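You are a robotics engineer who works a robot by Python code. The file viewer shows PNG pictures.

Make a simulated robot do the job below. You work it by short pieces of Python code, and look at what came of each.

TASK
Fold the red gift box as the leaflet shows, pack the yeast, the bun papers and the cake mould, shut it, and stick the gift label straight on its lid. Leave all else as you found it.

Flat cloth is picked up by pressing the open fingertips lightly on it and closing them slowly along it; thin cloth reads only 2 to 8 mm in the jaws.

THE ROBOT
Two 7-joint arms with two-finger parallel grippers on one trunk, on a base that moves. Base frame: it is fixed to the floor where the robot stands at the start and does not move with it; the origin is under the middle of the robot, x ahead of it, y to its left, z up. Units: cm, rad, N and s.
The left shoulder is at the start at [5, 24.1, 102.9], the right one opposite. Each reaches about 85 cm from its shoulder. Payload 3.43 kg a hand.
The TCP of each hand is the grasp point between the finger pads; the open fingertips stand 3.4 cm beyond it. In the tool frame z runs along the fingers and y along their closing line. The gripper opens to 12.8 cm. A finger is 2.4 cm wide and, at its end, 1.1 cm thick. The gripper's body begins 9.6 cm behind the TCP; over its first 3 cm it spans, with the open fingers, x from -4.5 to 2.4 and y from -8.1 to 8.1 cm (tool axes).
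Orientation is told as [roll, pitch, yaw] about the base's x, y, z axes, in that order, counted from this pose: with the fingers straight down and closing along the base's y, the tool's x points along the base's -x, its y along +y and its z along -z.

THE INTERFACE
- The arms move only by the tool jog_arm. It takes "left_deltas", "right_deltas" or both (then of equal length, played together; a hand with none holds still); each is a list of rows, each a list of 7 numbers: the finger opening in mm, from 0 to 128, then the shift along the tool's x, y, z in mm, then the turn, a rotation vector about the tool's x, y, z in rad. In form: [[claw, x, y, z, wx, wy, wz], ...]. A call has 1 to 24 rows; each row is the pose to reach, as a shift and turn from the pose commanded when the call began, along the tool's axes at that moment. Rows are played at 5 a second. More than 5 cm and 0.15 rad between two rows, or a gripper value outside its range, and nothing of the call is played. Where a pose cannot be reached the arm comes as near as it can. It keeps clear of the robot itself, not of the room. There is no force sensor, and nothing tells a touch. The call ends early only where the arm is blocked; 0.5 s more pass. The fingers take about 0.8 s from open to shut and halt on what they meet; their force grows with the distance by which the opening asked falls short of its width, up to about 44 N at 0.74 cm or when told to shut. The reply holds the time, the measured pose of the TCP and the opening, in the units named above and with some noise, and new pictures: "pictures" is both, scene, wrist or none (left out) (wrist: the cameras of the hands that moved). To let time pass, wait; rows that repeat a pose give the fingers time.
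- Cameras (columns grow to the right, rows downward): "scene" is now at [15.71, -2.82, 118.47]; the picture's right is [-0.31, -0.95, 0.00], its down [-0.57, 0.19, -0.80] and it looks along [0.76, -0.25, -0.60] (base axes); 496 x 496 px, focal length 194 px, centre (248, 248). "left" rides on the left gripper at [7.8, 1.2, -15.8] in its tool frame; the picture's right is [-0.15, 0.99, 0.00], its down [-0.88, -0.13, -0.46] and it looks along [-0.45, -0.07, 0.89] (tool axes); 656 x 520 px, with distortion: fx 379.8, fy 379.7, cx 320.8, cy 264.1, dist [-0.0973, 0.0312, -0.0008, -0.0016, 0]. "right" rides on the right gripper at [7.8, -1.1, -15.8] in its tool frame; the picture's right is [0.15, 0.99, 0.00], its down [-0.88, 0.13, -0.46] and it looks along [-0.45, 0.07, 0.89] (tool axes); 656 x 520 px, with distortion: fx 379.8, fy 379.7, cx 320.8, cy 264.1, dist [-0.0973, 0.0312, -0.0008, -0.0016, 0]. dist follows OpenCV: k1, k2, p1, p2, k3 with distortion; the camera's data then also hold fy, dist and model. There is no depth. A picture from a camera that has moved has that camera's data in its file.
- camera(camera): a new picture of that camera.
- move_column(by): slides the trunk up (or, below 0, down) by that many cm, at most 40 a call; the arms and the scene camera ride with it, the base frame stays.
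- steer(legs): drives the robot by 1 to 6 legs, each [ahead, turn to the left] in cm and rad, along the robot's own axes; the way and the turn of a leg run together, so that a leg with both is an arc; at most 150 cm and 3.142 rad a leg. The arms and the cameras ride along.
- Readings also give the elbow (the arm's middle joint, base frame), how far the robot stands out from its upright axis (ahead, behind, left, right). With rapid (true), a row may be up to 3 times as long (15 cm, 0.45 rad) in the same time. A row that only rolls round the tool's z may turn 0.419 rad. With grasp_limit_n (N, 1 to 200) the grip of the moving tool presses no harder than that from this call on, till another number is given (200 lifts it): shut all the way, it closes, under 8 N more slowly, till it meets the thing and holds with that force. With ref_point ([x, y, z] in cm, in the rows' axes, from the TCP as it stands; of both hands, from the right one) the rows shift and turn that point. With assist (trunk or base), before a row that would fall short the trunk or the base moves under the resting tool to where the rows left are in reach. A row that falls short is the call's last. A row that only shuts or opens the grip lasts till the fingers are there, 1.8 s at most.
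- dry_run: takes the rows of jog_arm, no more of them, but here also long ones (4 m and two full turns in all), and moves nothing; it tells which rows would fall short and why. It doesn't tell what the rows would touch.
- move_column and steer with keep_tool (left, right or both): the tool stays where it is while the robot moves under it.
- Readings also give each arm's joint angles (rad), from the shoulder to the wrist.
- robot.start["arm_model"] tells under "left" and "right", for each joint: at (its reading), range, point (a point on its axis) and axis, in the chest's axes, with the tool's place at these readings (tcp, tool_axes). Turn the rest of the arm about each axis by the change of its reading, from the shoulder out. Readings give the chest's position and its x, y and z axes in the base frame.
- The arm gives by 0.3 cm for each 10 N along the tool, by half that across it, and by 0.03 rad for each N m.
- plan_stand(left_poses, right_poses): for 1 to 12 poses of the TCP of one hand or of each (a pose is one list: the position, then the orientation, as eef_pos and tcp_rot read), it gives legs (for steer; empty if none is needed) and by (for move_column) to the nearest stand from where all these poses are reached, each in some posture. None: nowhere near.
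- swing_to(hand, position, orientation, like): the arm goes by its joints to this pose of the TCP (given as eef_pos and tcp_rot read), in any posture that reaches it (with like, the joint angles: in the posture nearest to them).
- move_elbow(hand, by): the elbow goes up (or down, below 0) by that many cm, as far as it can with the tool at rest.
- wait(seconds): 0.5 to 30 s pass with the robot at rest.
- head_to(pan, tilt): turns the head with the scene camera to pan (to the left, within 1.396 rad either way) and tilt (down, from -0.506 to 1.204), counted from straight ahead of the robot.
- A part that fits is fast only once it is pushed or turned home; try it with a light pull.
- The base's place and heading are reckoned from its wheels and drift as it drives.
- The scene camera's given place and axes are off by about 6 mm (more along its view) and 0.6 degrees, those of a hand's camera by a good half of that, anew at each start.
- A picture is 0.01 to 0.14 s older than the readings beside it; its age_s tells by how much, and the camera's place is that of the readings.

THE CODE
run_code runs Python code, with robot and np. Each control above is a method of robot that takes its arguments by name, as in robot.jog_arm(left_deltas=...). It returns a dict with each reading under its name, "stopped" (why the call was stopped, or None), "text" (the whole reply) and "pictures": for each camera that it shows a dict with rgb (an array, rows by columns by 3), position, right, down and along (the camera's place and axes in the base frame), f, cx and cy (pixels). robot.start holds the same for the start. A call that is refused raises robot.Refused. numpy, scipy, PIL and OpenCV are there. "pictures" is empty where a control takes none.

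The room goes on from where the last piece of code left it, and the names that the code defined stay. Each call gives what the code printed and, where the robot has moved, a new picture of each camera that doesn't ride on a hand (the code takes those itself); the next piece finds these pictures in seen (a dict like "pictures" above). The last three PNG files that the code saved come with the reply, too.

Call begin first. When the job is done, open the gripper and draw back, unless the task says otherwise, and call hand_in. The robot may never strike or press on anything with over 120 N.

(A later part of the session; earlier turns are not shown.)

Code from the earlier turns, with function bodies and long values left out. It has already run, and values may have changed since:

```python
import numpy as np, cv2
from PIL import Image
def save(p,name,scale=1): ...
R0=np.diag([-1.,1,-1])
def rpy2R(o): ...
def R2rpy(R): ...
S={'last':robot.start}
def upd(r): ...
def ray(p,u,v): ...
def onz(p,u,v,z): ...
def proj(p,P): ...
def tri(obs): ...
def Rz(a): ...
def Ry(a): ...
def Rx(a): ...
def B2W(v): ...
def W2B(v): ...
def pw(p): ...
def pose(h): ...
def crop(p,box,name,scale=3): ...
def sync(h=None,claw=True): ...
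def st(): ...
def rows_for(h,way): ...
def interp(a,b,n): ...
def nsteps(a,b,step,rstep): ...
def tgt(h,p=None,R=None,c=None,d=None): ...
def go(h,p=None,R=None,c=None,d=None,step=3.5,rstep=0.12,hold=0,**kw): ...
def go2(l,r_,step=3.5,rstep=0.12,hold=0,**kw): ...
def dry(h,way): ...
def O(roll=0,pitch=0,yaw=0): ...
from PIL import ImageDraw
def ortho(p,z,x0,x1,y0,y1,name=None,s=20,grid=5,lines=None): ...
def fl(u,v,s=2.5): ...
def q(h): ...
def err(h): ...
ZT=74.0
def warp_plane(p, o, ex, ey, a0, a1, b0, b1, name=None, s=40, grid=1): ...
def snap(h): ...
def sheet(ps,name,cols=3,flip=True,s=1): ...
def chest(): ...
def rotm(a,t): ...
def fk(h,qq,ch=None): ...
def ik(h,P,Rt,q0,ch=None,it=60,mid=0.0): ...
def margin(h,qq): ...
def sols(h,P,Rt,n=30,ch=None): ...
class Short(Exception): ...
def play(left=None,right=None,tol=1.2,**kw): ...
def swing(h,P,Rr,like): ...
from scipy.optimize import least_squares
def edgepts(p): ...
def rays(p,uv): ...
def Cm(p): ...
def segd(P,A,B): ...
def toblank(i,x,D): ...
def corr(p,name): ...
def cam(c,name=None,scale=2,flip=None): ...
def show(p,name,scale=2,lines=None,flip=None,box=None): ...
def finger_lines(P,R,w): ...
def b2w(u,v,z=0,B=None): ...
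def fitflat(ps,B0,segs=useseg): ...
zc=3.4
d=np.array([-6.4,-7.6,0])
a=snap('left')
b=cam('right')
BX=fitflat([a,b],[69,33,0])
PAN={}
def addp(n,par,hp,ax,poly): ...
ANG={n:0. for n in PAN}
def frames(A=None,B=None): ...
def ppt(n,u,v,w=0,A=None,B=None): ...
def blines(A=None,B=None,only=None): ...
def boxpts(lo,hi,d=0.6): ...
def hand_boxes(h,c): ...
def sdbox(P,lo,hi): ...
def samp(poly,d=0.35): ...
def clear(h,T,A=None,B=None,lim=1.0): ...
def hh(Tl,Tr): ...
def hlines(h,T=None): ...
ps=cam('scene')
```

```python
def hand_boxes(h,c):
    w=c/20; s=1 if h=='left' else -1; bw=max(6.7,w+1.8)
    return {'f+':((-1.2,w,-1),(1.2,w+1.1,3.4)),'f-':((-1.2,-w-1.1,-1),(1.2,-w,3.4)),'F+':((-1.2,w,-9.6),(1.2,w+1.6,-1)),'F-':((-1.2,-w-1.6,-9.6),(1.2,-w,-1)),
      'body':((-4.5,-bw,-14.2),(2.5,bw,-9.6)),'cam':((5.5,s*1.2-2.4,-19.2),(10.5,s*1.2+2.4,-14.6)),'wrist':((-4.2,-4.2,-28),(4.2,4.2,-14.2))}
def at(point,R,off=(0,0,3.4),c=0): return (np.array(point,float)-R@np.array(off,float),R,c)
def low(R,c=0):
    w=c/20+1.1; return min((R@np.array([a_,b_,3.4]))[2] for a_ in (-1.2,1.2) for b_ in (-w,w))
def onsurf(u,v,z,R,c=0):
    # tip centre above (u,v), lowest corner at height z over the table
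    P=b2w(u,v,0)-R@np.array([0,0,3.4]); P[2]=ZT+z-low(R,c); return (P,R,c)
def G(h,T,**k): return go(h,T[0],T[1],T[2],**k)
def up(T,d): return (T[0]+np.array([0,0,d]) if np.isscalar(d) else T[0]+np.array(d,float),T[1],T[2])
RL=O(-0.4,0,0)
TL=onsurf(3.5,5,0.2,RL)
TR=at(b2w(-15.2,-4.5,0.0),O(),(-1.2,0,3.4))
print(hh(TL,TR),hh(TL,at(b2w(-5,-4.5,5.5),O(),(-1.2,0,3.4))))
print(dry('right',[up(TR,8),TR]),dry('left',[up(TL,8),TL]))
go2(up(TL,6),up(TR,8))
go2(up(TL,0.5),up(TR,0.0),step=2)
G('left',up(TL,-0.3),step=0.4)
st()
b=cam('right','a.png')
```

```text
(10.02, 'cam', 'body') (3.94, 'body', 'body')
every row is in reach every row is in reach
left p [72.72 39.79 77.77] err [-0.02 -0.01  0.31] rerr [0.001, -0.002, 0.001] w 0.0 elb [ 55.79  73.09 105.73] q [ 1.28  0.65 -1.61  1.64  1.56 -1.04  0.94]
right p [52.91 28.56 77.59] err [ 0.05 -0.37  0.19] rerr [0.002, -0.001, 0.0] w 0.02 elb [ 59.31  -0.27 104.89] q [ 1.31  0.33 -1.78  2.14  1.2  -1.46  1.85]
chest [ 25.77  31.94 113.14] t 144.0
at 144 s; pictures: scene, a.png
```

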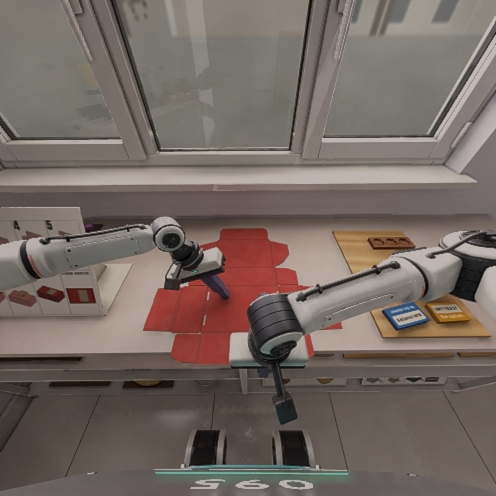

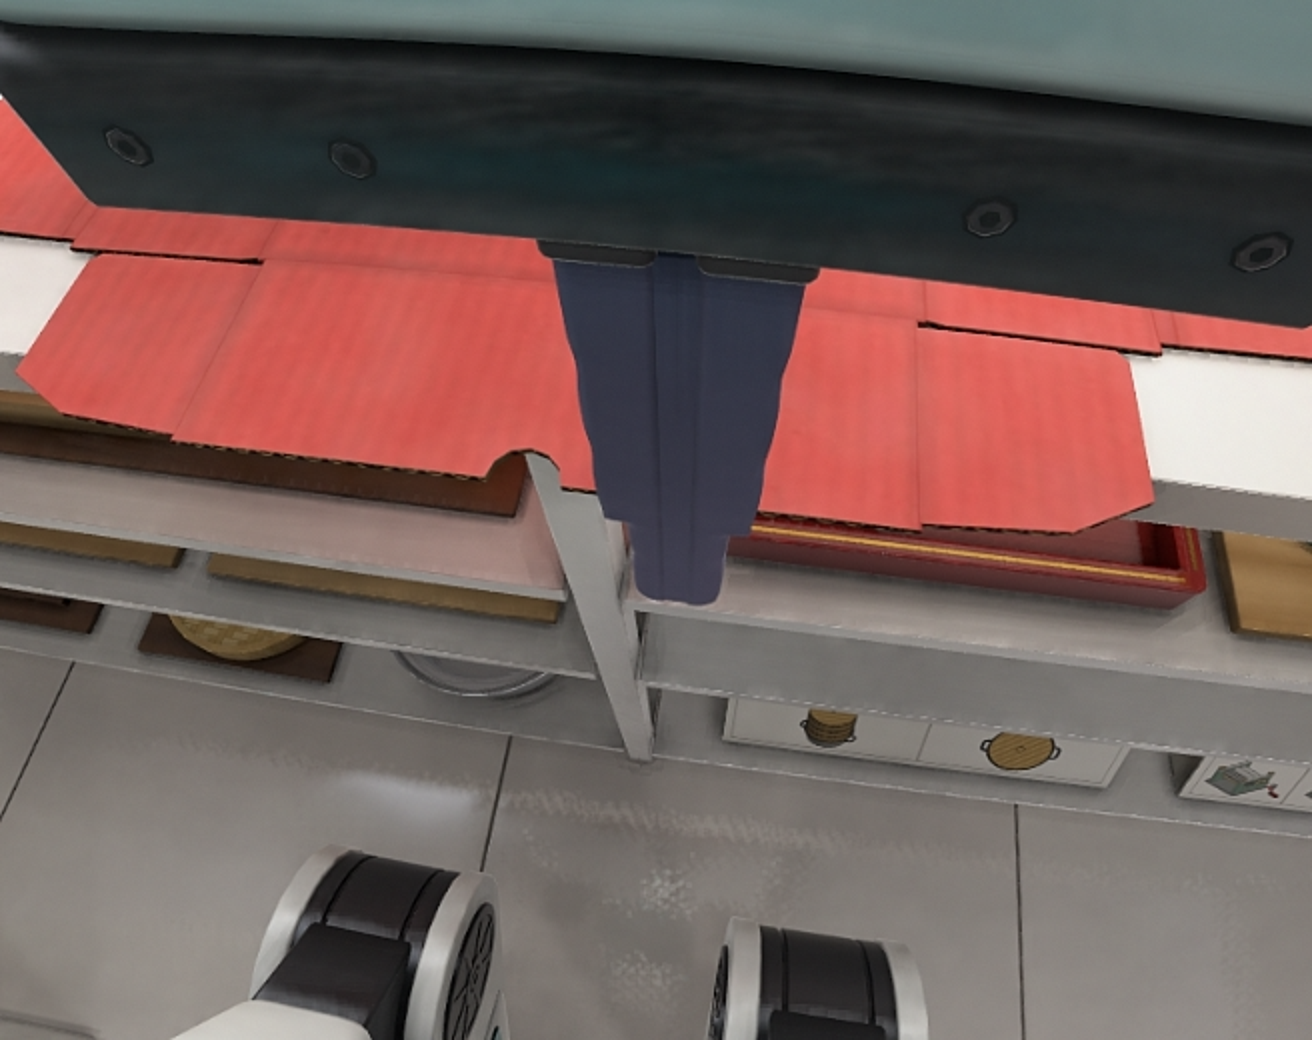

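```python
for i in range(3):
    upd(robot.wait(seconds=0.7)); print(err('left'),err('right'))
def arcT(th,pen=0.15,below=0.25,v=-4.5):
    t=np.radians(th); return at(b2w(-7.1-7.6*np.cos(t)+pen,v,0.1+7.6*np.sin(t)-below),O(),(-1.2,0,3.4))
G('right',arcT(0,-0.5,0.25),step=0.3); print(err('right'))
G('right',arcT(0,0.15,0.25),step=0.2); print(err('left'),err('right'))
play(right=[arcT(a_,0.15+a_*0.004) for a_ in np.arange(3,31,3)]); print(err('left'),err('right'))
b=cam('right');a=cam('left');sheet([a,b],'a.png',2)
```

```text
[-0.02 -0.01  0.3 ] [ 0.05 -0.38  0.16]
[-0.02 -0.01  0.3 ] [ 0.05 -0.38  0.17]
[-0.02 -0.01  0.3 ] [ 0.05 -0.38  0.17]
[ 0.09 -0.06  0.13]
[-0.02 -0.01  0.3 ] [-0.1  -0.11  0.12]
[ 0.03 -0.01  0.3 ] [ 0.09 -0.09  0.05]
at 150 s; pictures: scene, a.png
```

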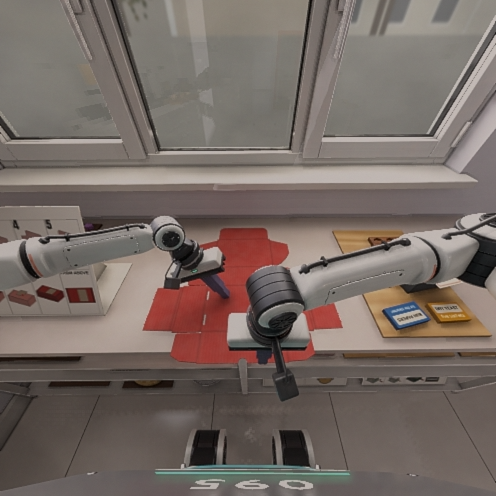

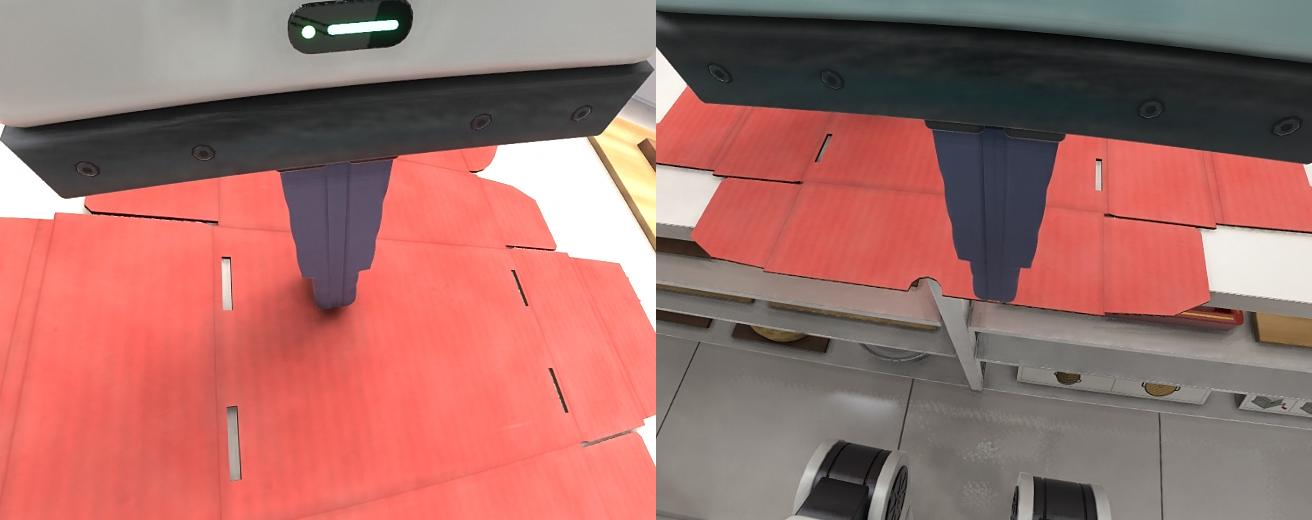

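```python
B1=fitflat([a,b],BX)
G('right',up(arcT(0,-1.0,0.25),3)); G('right',arcT(0,-1.0,0.25),step=1)
G('right',arcT(0,-0.3,0.3),step=0.3); print(err('right'))
for pen in (0.0,0.2,0.4):
    G('right',arcT(0,pen,0.3),step=0.2); print(pen,err('left'),err('right'))
a=cam('left');b=cam('right');B1=fitflat([a,b],BX)
play(right=[arcT(a_,0.4+a_*0.004,0.3) for a_ in np.arange(1.5,9.1,1.5)]); print(err('left'),err('right'))
b2=cam('right');a2=cam('left');sheet([a,b,a2,b2],'a.png',2)
```

```text
fit [69.33 33.47] 0.0048 rms 0.116 893
[ 0.02 -0.12  0.02]
0.0 [ 0.03 -0.02  0.3 ] [ 0.02 -0.21  0.14]
0.2 [ 0.03 -0.02  0.3 ] [ 0.07 -0.1  -0.02]
0.4 [ 0.12 -0.11  0.27] [-0.19 -0.14  0.09]
fit [69.15 33.45] 0.0025 rms 0.136 836
[ 0.16 -0.11  0.27] [-0.07 -0.1  -0.03]
at 156 s; pictures: scene, a.png
```

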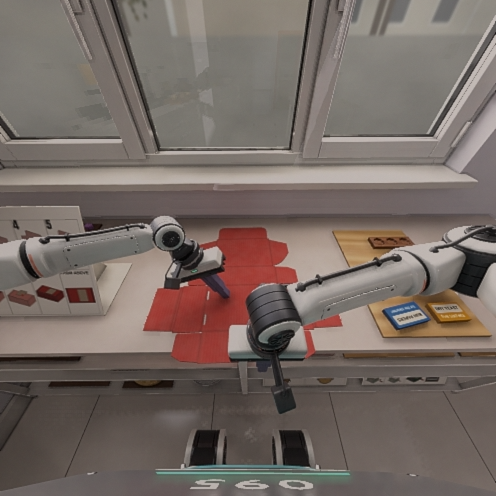

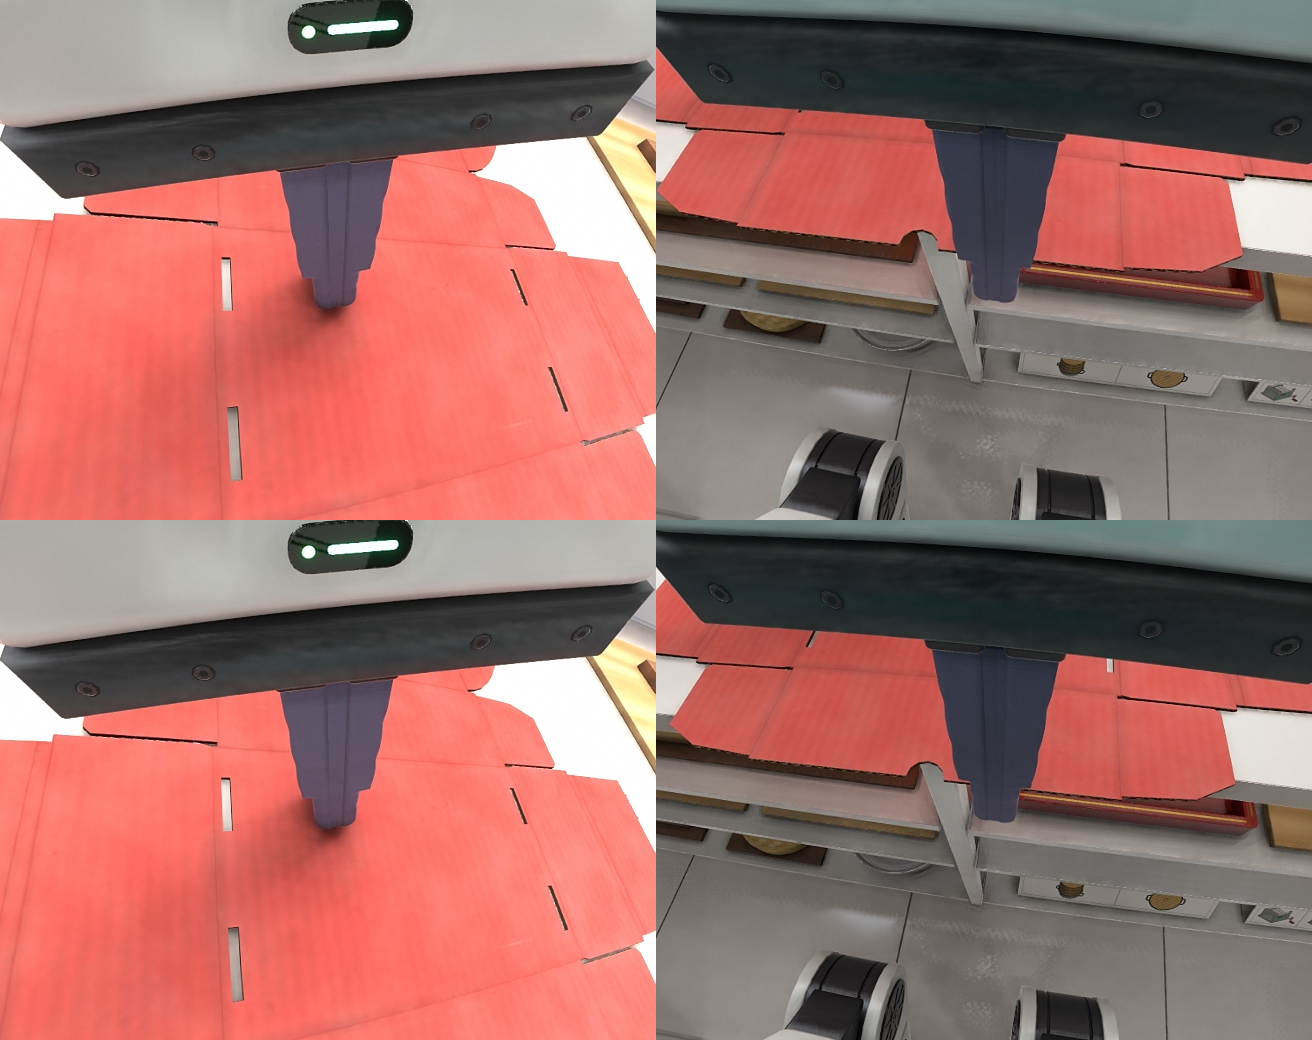

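```python
G('right',arcT(9,-1.0,0.25),step=1); G('right',arcT(0,-1.0,1.1),step=1)
for pen in (0.0,0.3,0.5,0.7):
    G('right',arcT(0,pen,1.1),step=0.2); print(pen,err('left'),err('right'))
a=cam('left');b=cam('right')
play(right=[arcT(a_,0.7+a_*0.004,1.1) for a_ in np.arange(1.5,9.1,1.5)]); print(err('left'),err('right'))
b2=cam('right');a2=cam('left');sheet([a,b,a2,b2],'a.png',2)
```

```text
0.0 [ 0.16 -0.12  0.27] [0.1  0.02 0.1 ]
0.3 [ 0.16 -0.12  0.27] [ 0.12 -0.    0.06]
0.5 [ 0.17 -0.12  0.27] [-0.04 -0.03  0.05]
0.7 [ 0.23 -0.03  0.34] [-0.08 -0.21  0.07]
[ 0.27 -0.04  0.34] [-0.   -0.14  0.01]
at 163 s; pictures: scene, a.png
```

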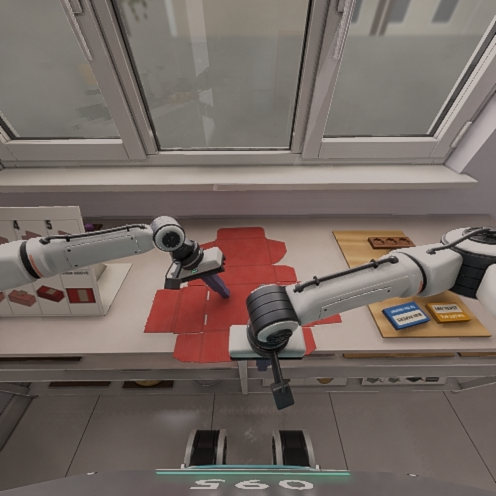

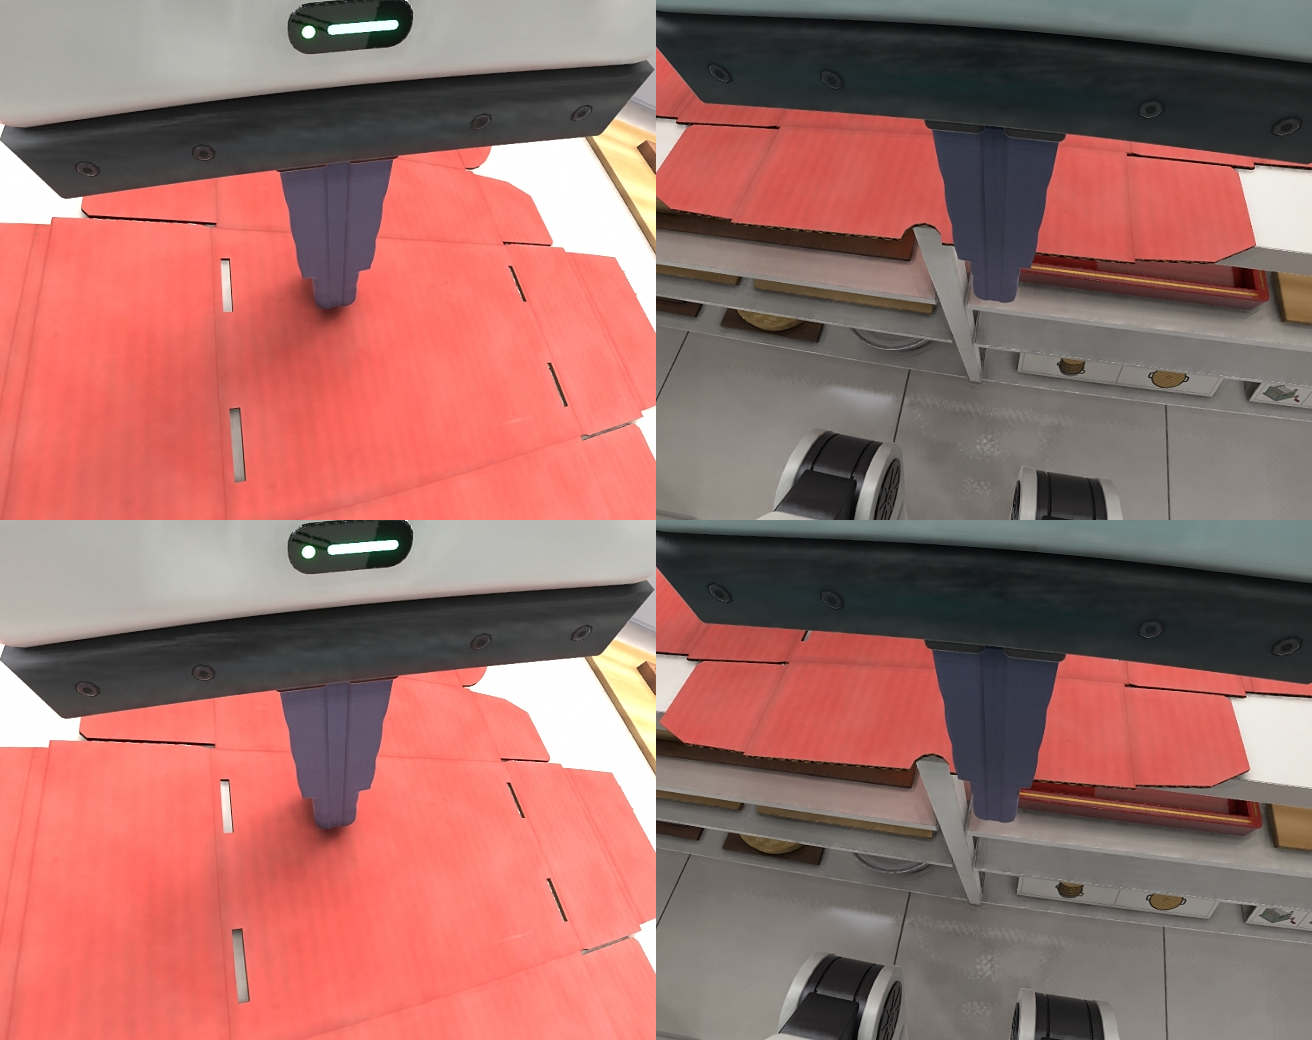

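```python
play(right=[arcT(a_,0.75+a_*0.003,1.1) for a_ in np.arange(12,31,3)]); print(err('left'),err('right'))
b=cam('right');a=cam('left')
play(right=[arcT(a_,0.75+a_*0.003,1.1) for a_ in np.arange(33,52,3)]); print(err('left'),err('right'))
b2=cam('right');a2=cam('left');sheet([a,b,a2,b2],'a.png',2)
```

```text
[ 0.28 -0.04  0.34] [ 0.06 -0.21  0.1 ]
[ 0.26 -0.04  0.34] [ 0.04 -0.13  0.14]
at 166 s; pictures: scene, a.png
```

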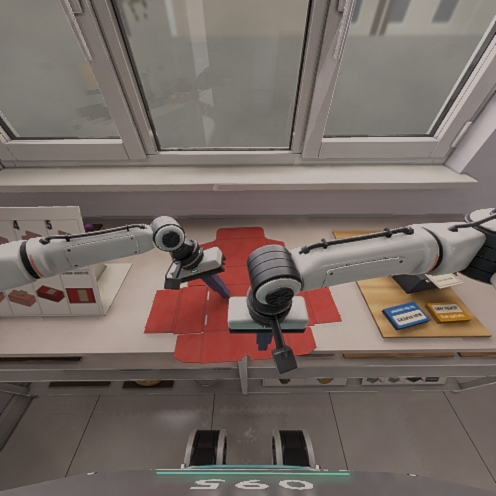

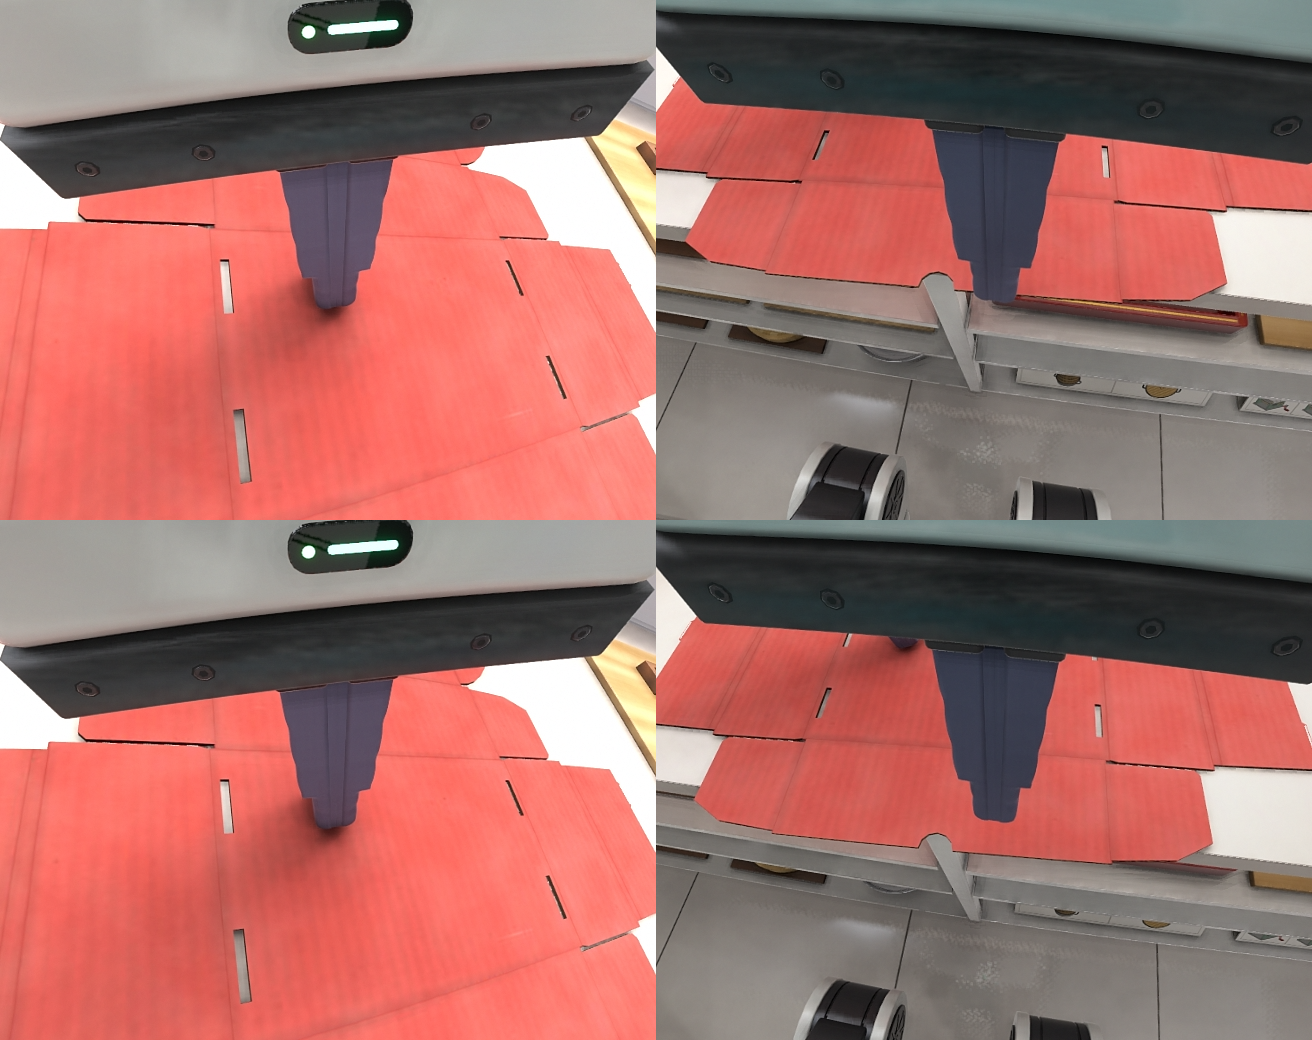

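```python
go('right',d=(-2,-6,8))
G('left',up(TL,2),step=1)
go('left',(66,46,92),O(),c=128)
go('right',(64,18,92),O(),c=128)
a=snap('left');b=cam('right');BX=fitflat([a,b],[69.8,33.5,0.05])
for Rr in (O(0,-0.75,0),O(0,-0.75,0.5),O(0,-0.85,0.8),O(0.5,-0.6,0)):
    T0=at((53.5,30,ZT-2),Rr,(-1.2,0,3.4)); T1=at((56.3,30,ZT-2),Rr,(-1.2,0,3.4))
    print(dry('right',[up(T0,10),T0,T1,up(T1,(9,0,7))]))
```

```text
fit [69.74 33.31] 0.0527 rms 0.098 1624
right hand would fall short: row 1, 2, 3, 4 (row 1: the arm would meet the robot's body; short by 8.1 cm and 0.314 rad; another posture of the arm reaches the last pose; with assist the robot looks for a place from which the rows are in reach)
right hand would fall short: row 1, 2, 3, 4 (row 1: joint 4 at its end (1 is at the shoulder); short by 9.3 cm and 0.454 rad; another posture of the arm reaches the last pose; with assist the robot looks for a place from which the rows are in reach)
right hand would fall short: row 1, 2, 3, 4 (row 1: joint 4 at its end (1 is at the shoulder); short by 10.0 cm and 0.646 rad; another posture of the arm reaches the last pose; with assist the robot looks for a place from which the rows are in reach)
right hand would fall short: row 1, 2, 3, 4 (row 1: joint 4 at its end (1 is at the shoulder); short by 9.1 cm and 0.384 rad; another posture of the arm reaches the last pose; with assist the robot looks for a place from which the rows are in reach)
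at 172 s; pictures: scene
```

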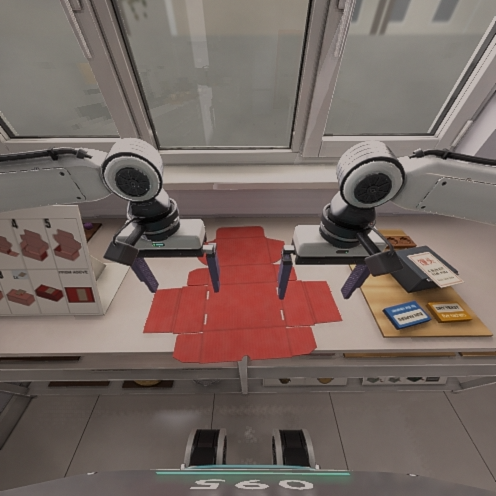

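```python
def OB(roll=0,pitch=0,yaw=0): return Rz(BX[2])@O(roll,pitch,yaw)
RL=OB(0,0.35,0); TL=onsurf(4.3,2.5,0.2,RL,110)
RR=Rz(BX[2])@Ry(-0.04)@Rz(np.pi/2)@R0
TR=at(b2w(-15.2,-4.0,0.03),RR,(0,6.4,3.4),128)
print(hh(TL,TR),hh(TL,up(TR,5)),hh(TL,up(TR,(4,0,5))),clear('right',TR))
print(dry('right',[up(TR,8),TR]),dry('left',[up(TL,8),TL]))
go2(up(TL,6),up(TR,8))
go2(up(TL,0.5),up(TR,0.8),step=2)
go2(up(TL,-0.45),TR,step=0.4)
st()
b=cam('right','a.png')
```

```text
(3.59, 'cam', 'body') (2.01, 'cam', 'body') (1.01, 'cam', 'body') {'base': ('f-', 0.35), 'front': ('f+', 0.4), 'table': ('f+', -0.01)}
every row is in reach every row is in reach
left p [75.16 36.1  77.93] err [0.09 0.01 0.57] rerr [0.002, 0.001, -0.0] w 10.98 elb [ 61.31  56.05 106.91] q [ 1.38  0.07 -1.68  0.83  1.76 -1.59  0.82]
right p [60.94 28.91 77.76] err [-0.08  0.06  0.08] rerr [-0.002, -0.001, 0.003] w 12.8 elb [ 59.6   -0.8  106.17] q [ 1.36  0.34 -1.74  1.93  1.26 -1.42  0.  ]
chest [ 25.65  32.03 112.93] t 177.0
at 177 s; pictures: scene, a.png
```

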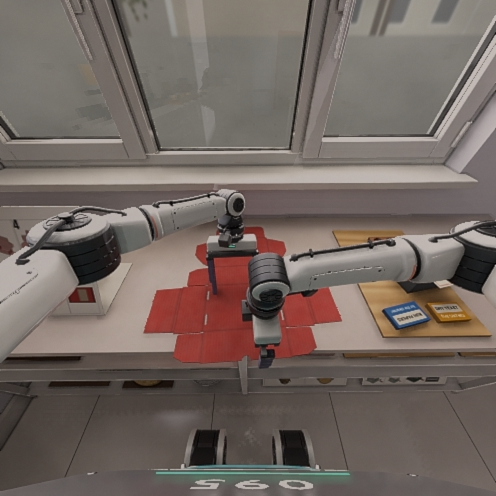

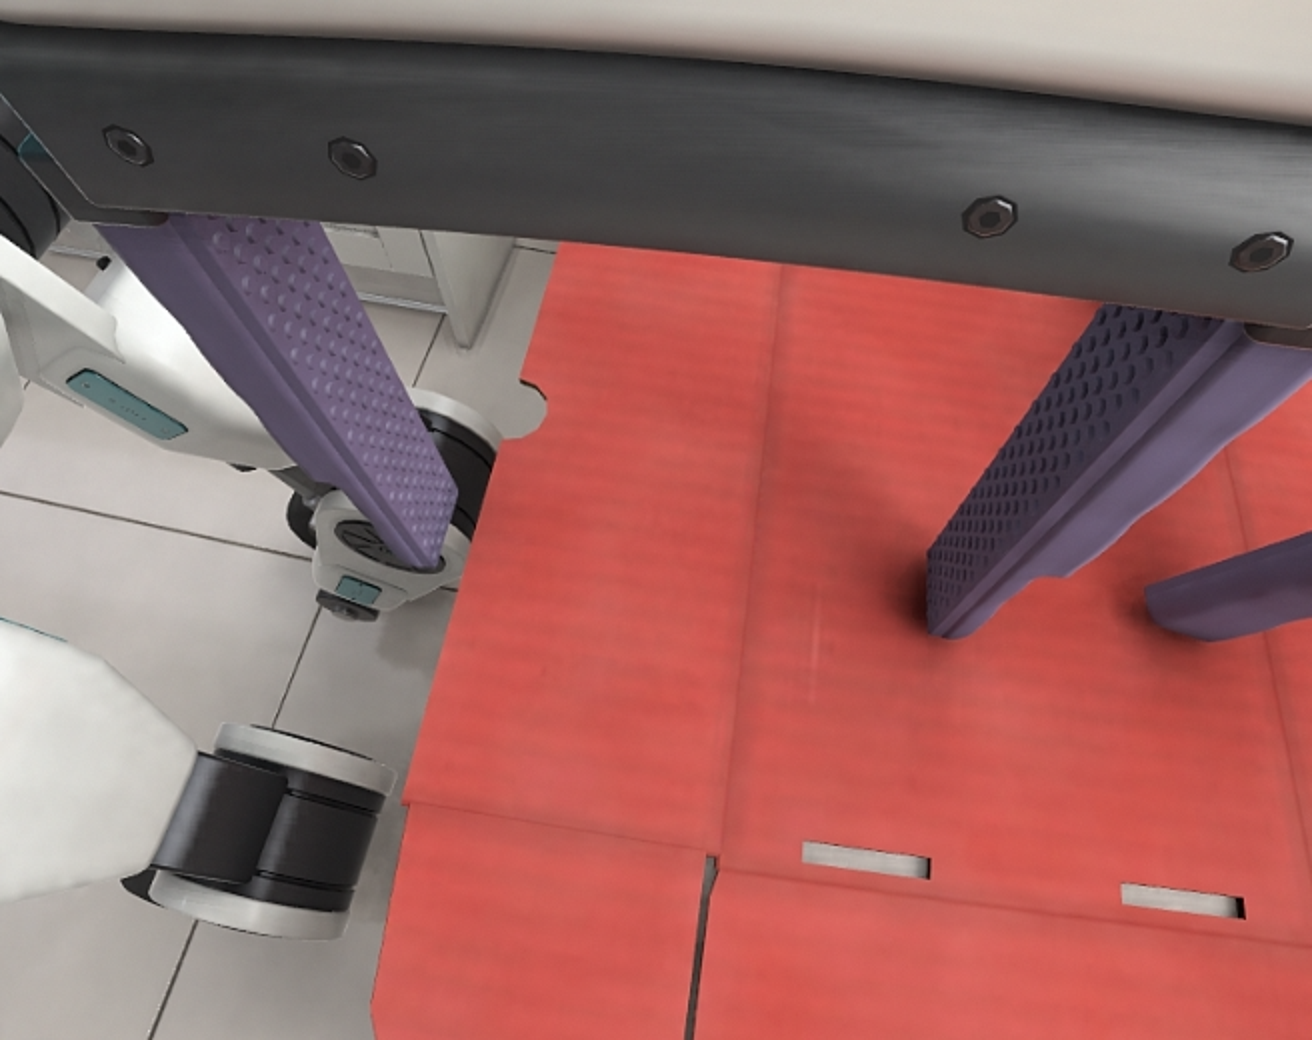

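```python
go('right',d=(0,0,-0.12),step=0.1); print(err('right'))
go('right',c=112,hold=3,grasp_limit_n=4); print(S['last']['right_gripper_width'],err('right'),err('left'))
b=cam('right')
go('right',c=70,hold=2); print(S['last']['right_gripper_width'],err('right'),err('left'))
go('right',d=(0,0,1.5),step=0.4); print(S['last']['right_gripper_width'],err('right'),err('left'))
b2=cam('right'); sheet([b,b2],'a.png',2)
```

```text
[-0.08 -0.1   0.04]
11.61 [-0.06 -0.05  0.01] [ 0.11 -0.01  0.57]
10.2 [-0.33 -0.16 -0.01] [ 0.16 -0.12  0.56]
10.2 [-0.28 -0.12 -0.06] [ 0.17 -0.11  0.61]
at 187 s; pictures: scene, a.png
```

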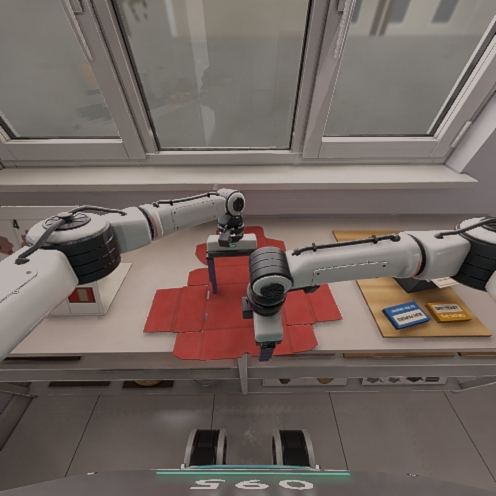

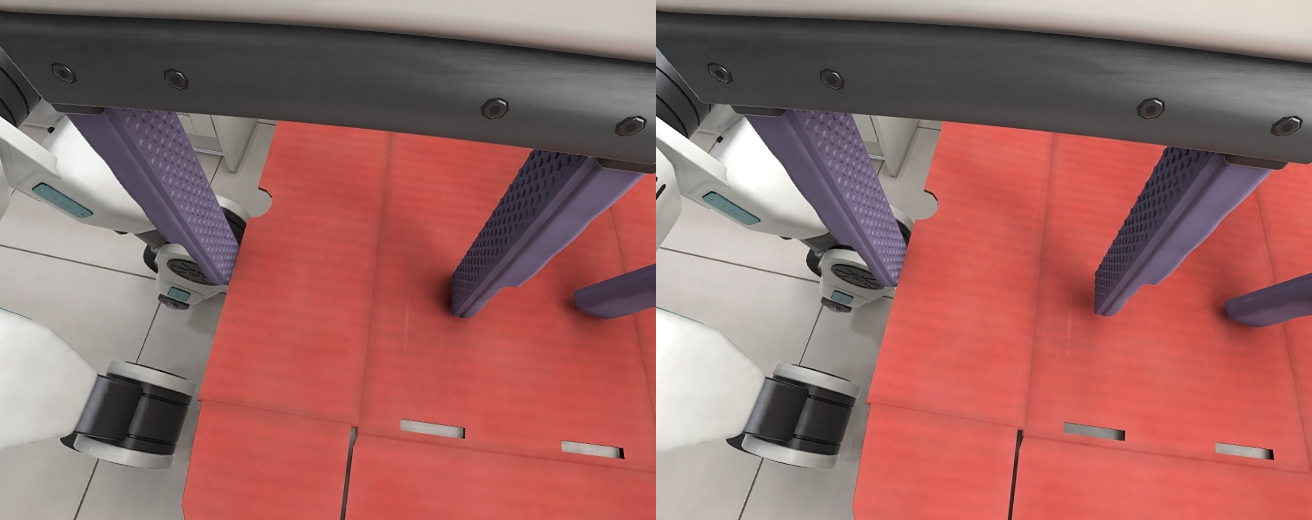

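```python
go('right',d=(0,0,1.5),step=0.4); print(S['last']['right_gripper_width'],err('right'),err('left'))
b=cam('right')
go('right',d=(0,0,1.5),c=60,step=0.4); print(S['last']['right_gripper_width'],err('right'),err('left'))
b2=cam('right'); sheet([b,b2],'a.png',2)
```

```text
9.32 [-0.05  0.01  0.16] [ 0.17 -0.12  0.56]
7.86 [ 0.06  0.08 -0.06] [ 0.17 -0.12  0.56]
at 194 s; pictures: scene, a.png
```

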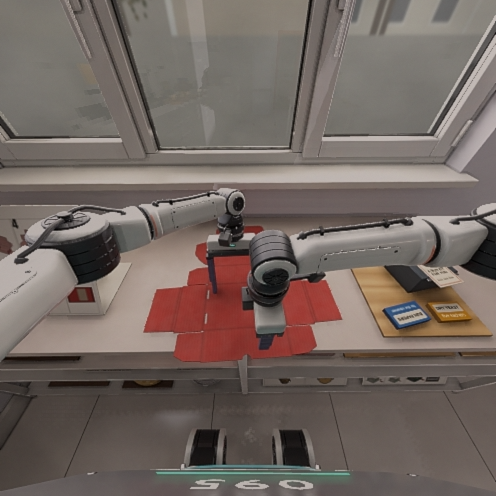

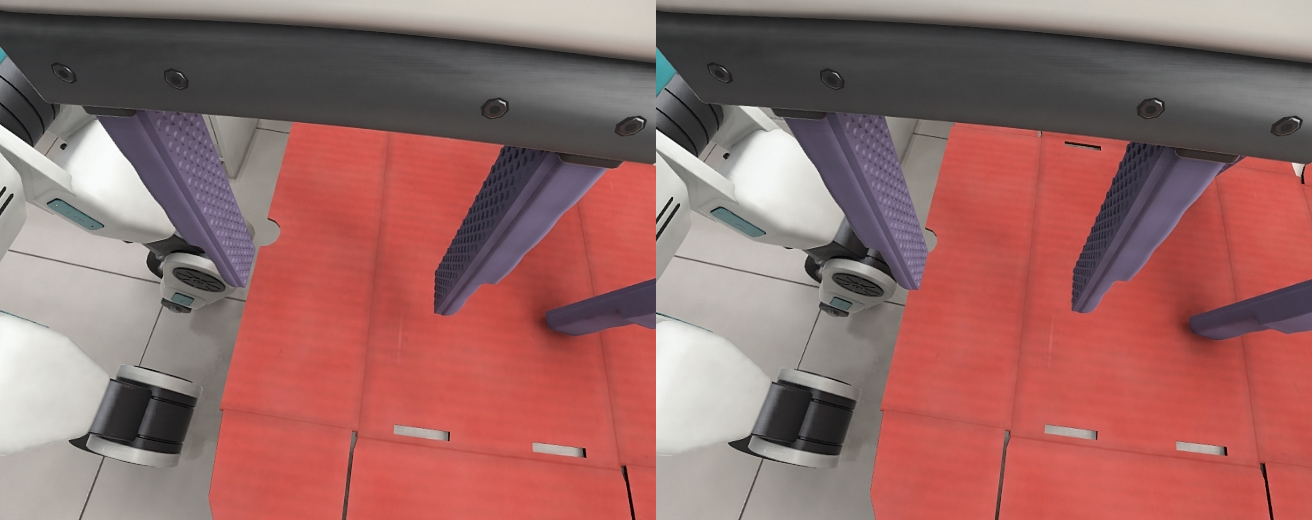

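```python
go('right',c=128,hold=4,grasp_limit_n=200)
b=cam('right');a=cam('left');B1=fitflat([a,b],BX,segs=[8,9,10,14,15,16])
show(b,'a.png',2,blines(B=B1))
def RRt(t): return Rz(BX[2])@Ry(-t)@Rz(np.pi/2)@R0
def fT(th,t,pen,below,w=112,c=None):
    a_=np.radians(th); T=at(b2w(-7.1-7.6*np.cos(a_)+pen,-4,0.1+7.6*np.sin(a_)-below),RRt(t),(0,w/20,3.4),w); return (T[0],T[1],c if c is not None else w)
print(dry('right',[fT(0,0.04,0,0),fT(8,0.3,0,0),fT(20,0.45,0,0),fT(45,0.45,0,0)]))
```

```text
fit [69.23 33.61] 0.0222 rms 0.095 204
every row is in reach
at 196 s; pictures: scene, a.png
```

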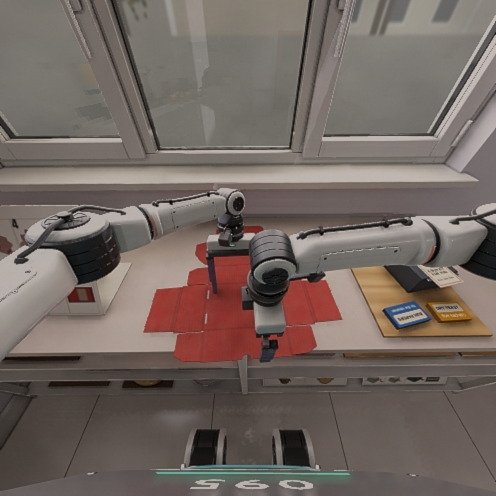

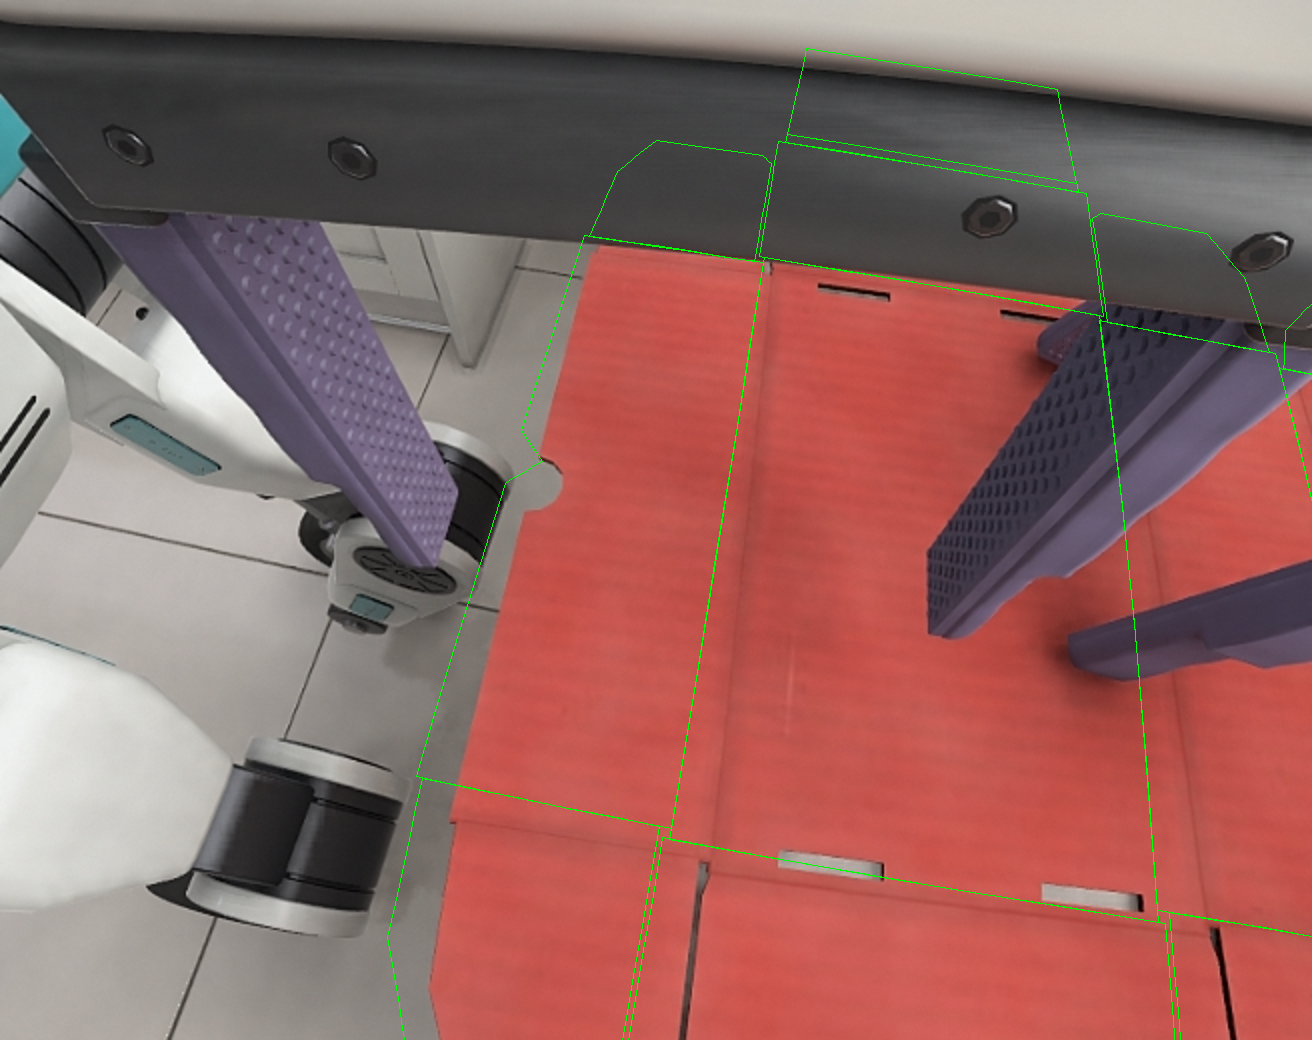

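```python
def show(p,name,scale=2,lines=None,flip=None,box=None):
    if flip is None: flip=p['name']!='scene' and p['down'][2]>-0.05
    H,W=p['rgb'].shape[:2]
    im=Image.fromarray(p['rgb']).resize((int(W*scale),int(H*scale)),Image.BICUBIC)
    if lines is not None:
        d=ImageDraw.Draw(im)
        for L in lines:
            L=np.array(L,float); L=np.vstack([np.linspace(L[i],L[i+1],6) for i in range(len(L)-1)])
            rel=L-p['position']; zz=rel@p['along']; ok=(zz>2)&(np.linalg.norm(rel,axis=1)<zz*(1.75 if 'dist' in p else 4))
            uv=(proj(p,L)+0.5)*scale-0.5
            for i in range(len(L)-1):
                if ok[i] and ok[i+1]: d.line([tuple(uv[i]),tuple(uv[i+1])],fill=(0,255,0))
    box=box or (0,0,W,H)
    im=im.crop([int(b_*scale) for b_ in box])
    if flip: im=im.rotate(180)
    p['disp']=(scale,flip,box,im.size); im.save(name)
def und(p,x_,y_):
    s,f,box,(W,H)=p['disp']
    if f: x_,y_=W-1-x_,H-1-y_
    return ((x_+int(box[0]*s)+0.5)/s-0.5,(y_+int(box[1]*s)+0.5)/s-0.5)
def fitpts(obs,angs=(),pose_=True,apply=True,A0=None):
    global BX
    A0={**ANG,**(A0 or {})}
    x0=np.r_[BX,[np.radians(A0[n]) for n in angs]]
    uv=[und(o[0],o[4],o[5]) for o in obs]
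    def un(x_): return {**A0,**{n:np.degrees(x_[3+i]) for i,n in enumerate(angs)}},(x_[:3] if pose_ else BX)
    def res(x_):
        A,B=un(x_); F=frames(A,B); out=[]
        for o,t in zip(obs,uv):
            R,tt=F[o[1]]; P=R@np.array([o[2],o[3],0.05])+tt
            out.append((proj(o[0],P)[0]-t)*np.linalg.norm(P-o[0]['position'])/o[0]['f'])
        return np.r_[np.concatenate(out),0.02*(x_-x0)]
    o=least_squares(res,x0); A,B=un(o.x)
    print('B',np.round(B,3).tolist(),{n:round(A[n],1) for n in angs},'res',np.linalg.norm(o.fun[:2*len(obs)].reshape(-1,2),axis=1))
    if apply: BX=np.array(B); ANG.update(A)
    return A,B
show(b,'a.png',2)
fitpts([(b,'base',-3.75,-10.68,831,865),(b,'base',3.75,-10.68,1092,898),(b,'base',-3.75,10.68,854,292),(b,'front',-14.7,-11.05,452,822)],['front'])
show(b,'a.png',2,blines())
```

```text
B [70.185, 33.162, 0.06] {'front': np.float64(-2.1)} res [0.05 0.07 0.07 0.01]
at 196 s; pictures: a.png
```

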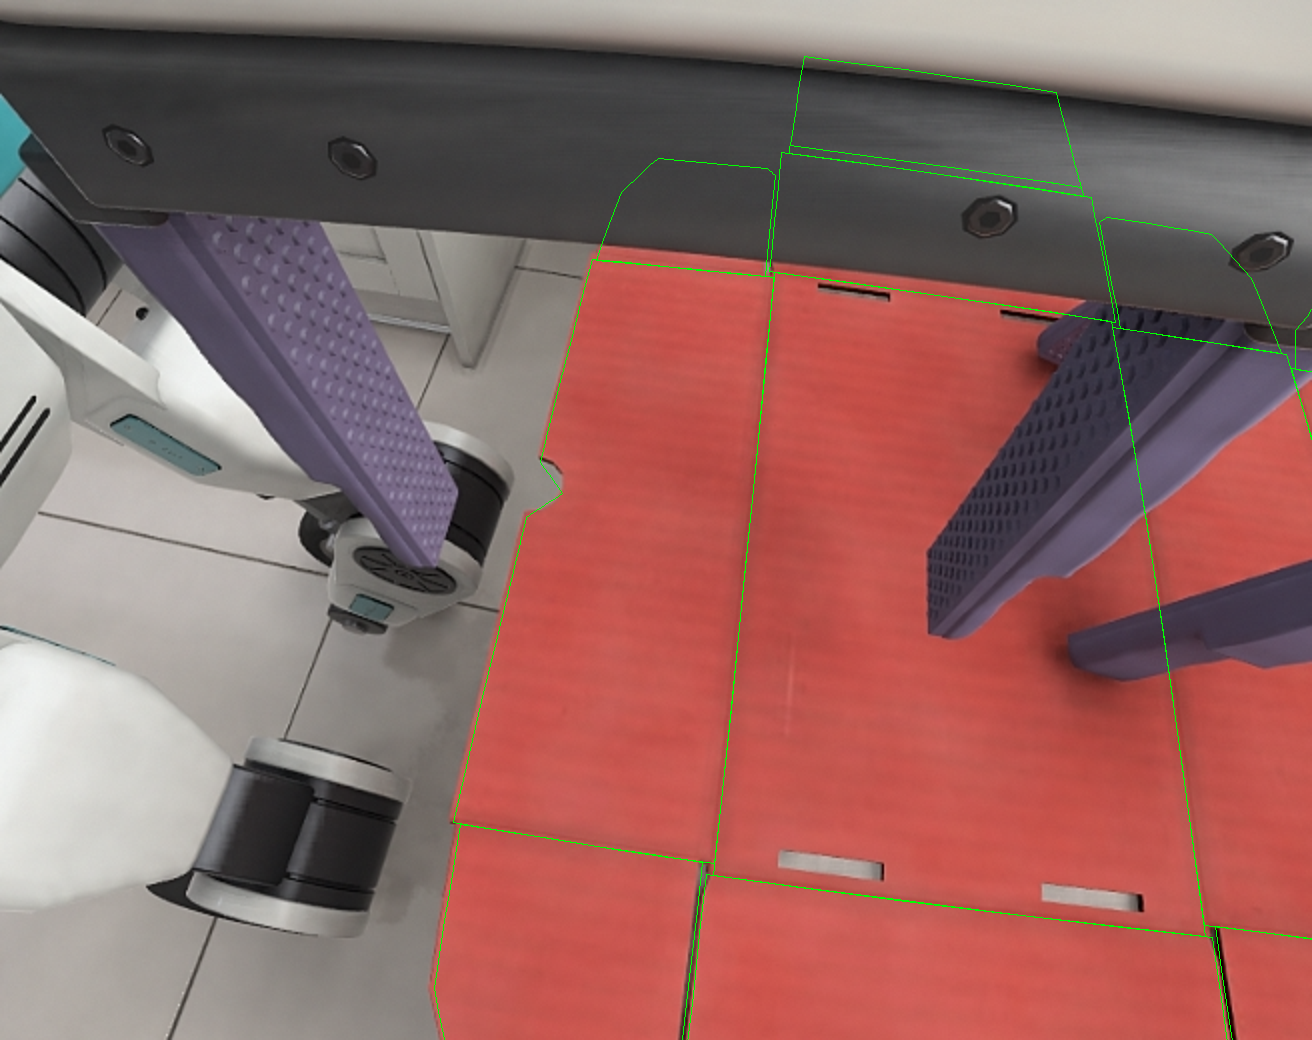

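```python
ANG['front']=0
G('right',fT(0,0.04,-0.8,0.06,112),step=1.0); G('right',fT(0,0.04,-0.35,0.08,112),step=0.2); print(err('right'))
G('right',fT(0,0.04,-0.35,0.08,112,c=80),hold=2,grasp_limit_n=3); print(S['last']['right_gripper_width'],err('right'),err('left'))
upd(robot.wait(seconds=1)); print(S['last']['right_gripper_width'])
way=[fT(th,0.04+min(0.45,th*0.025),-0.35,0.08,112,c=80) for th in np.arange(1.5,22.6,1.5)]
play(right=way); print(S['last']['right_gripper_width'],err('right'),err('left'))
b=cam('right','a.png')
```

```text
[-0.07 -0.12 -0.  ]
10.11 [-0.19 -0.12  0.06] [ 0.18 -0.13  0.56]
10.11
8.0 [ 0.05 -0.01  0.12] [ 0.19 -0.13  0.56]
at 209 s; pictures: scene, a.png
```

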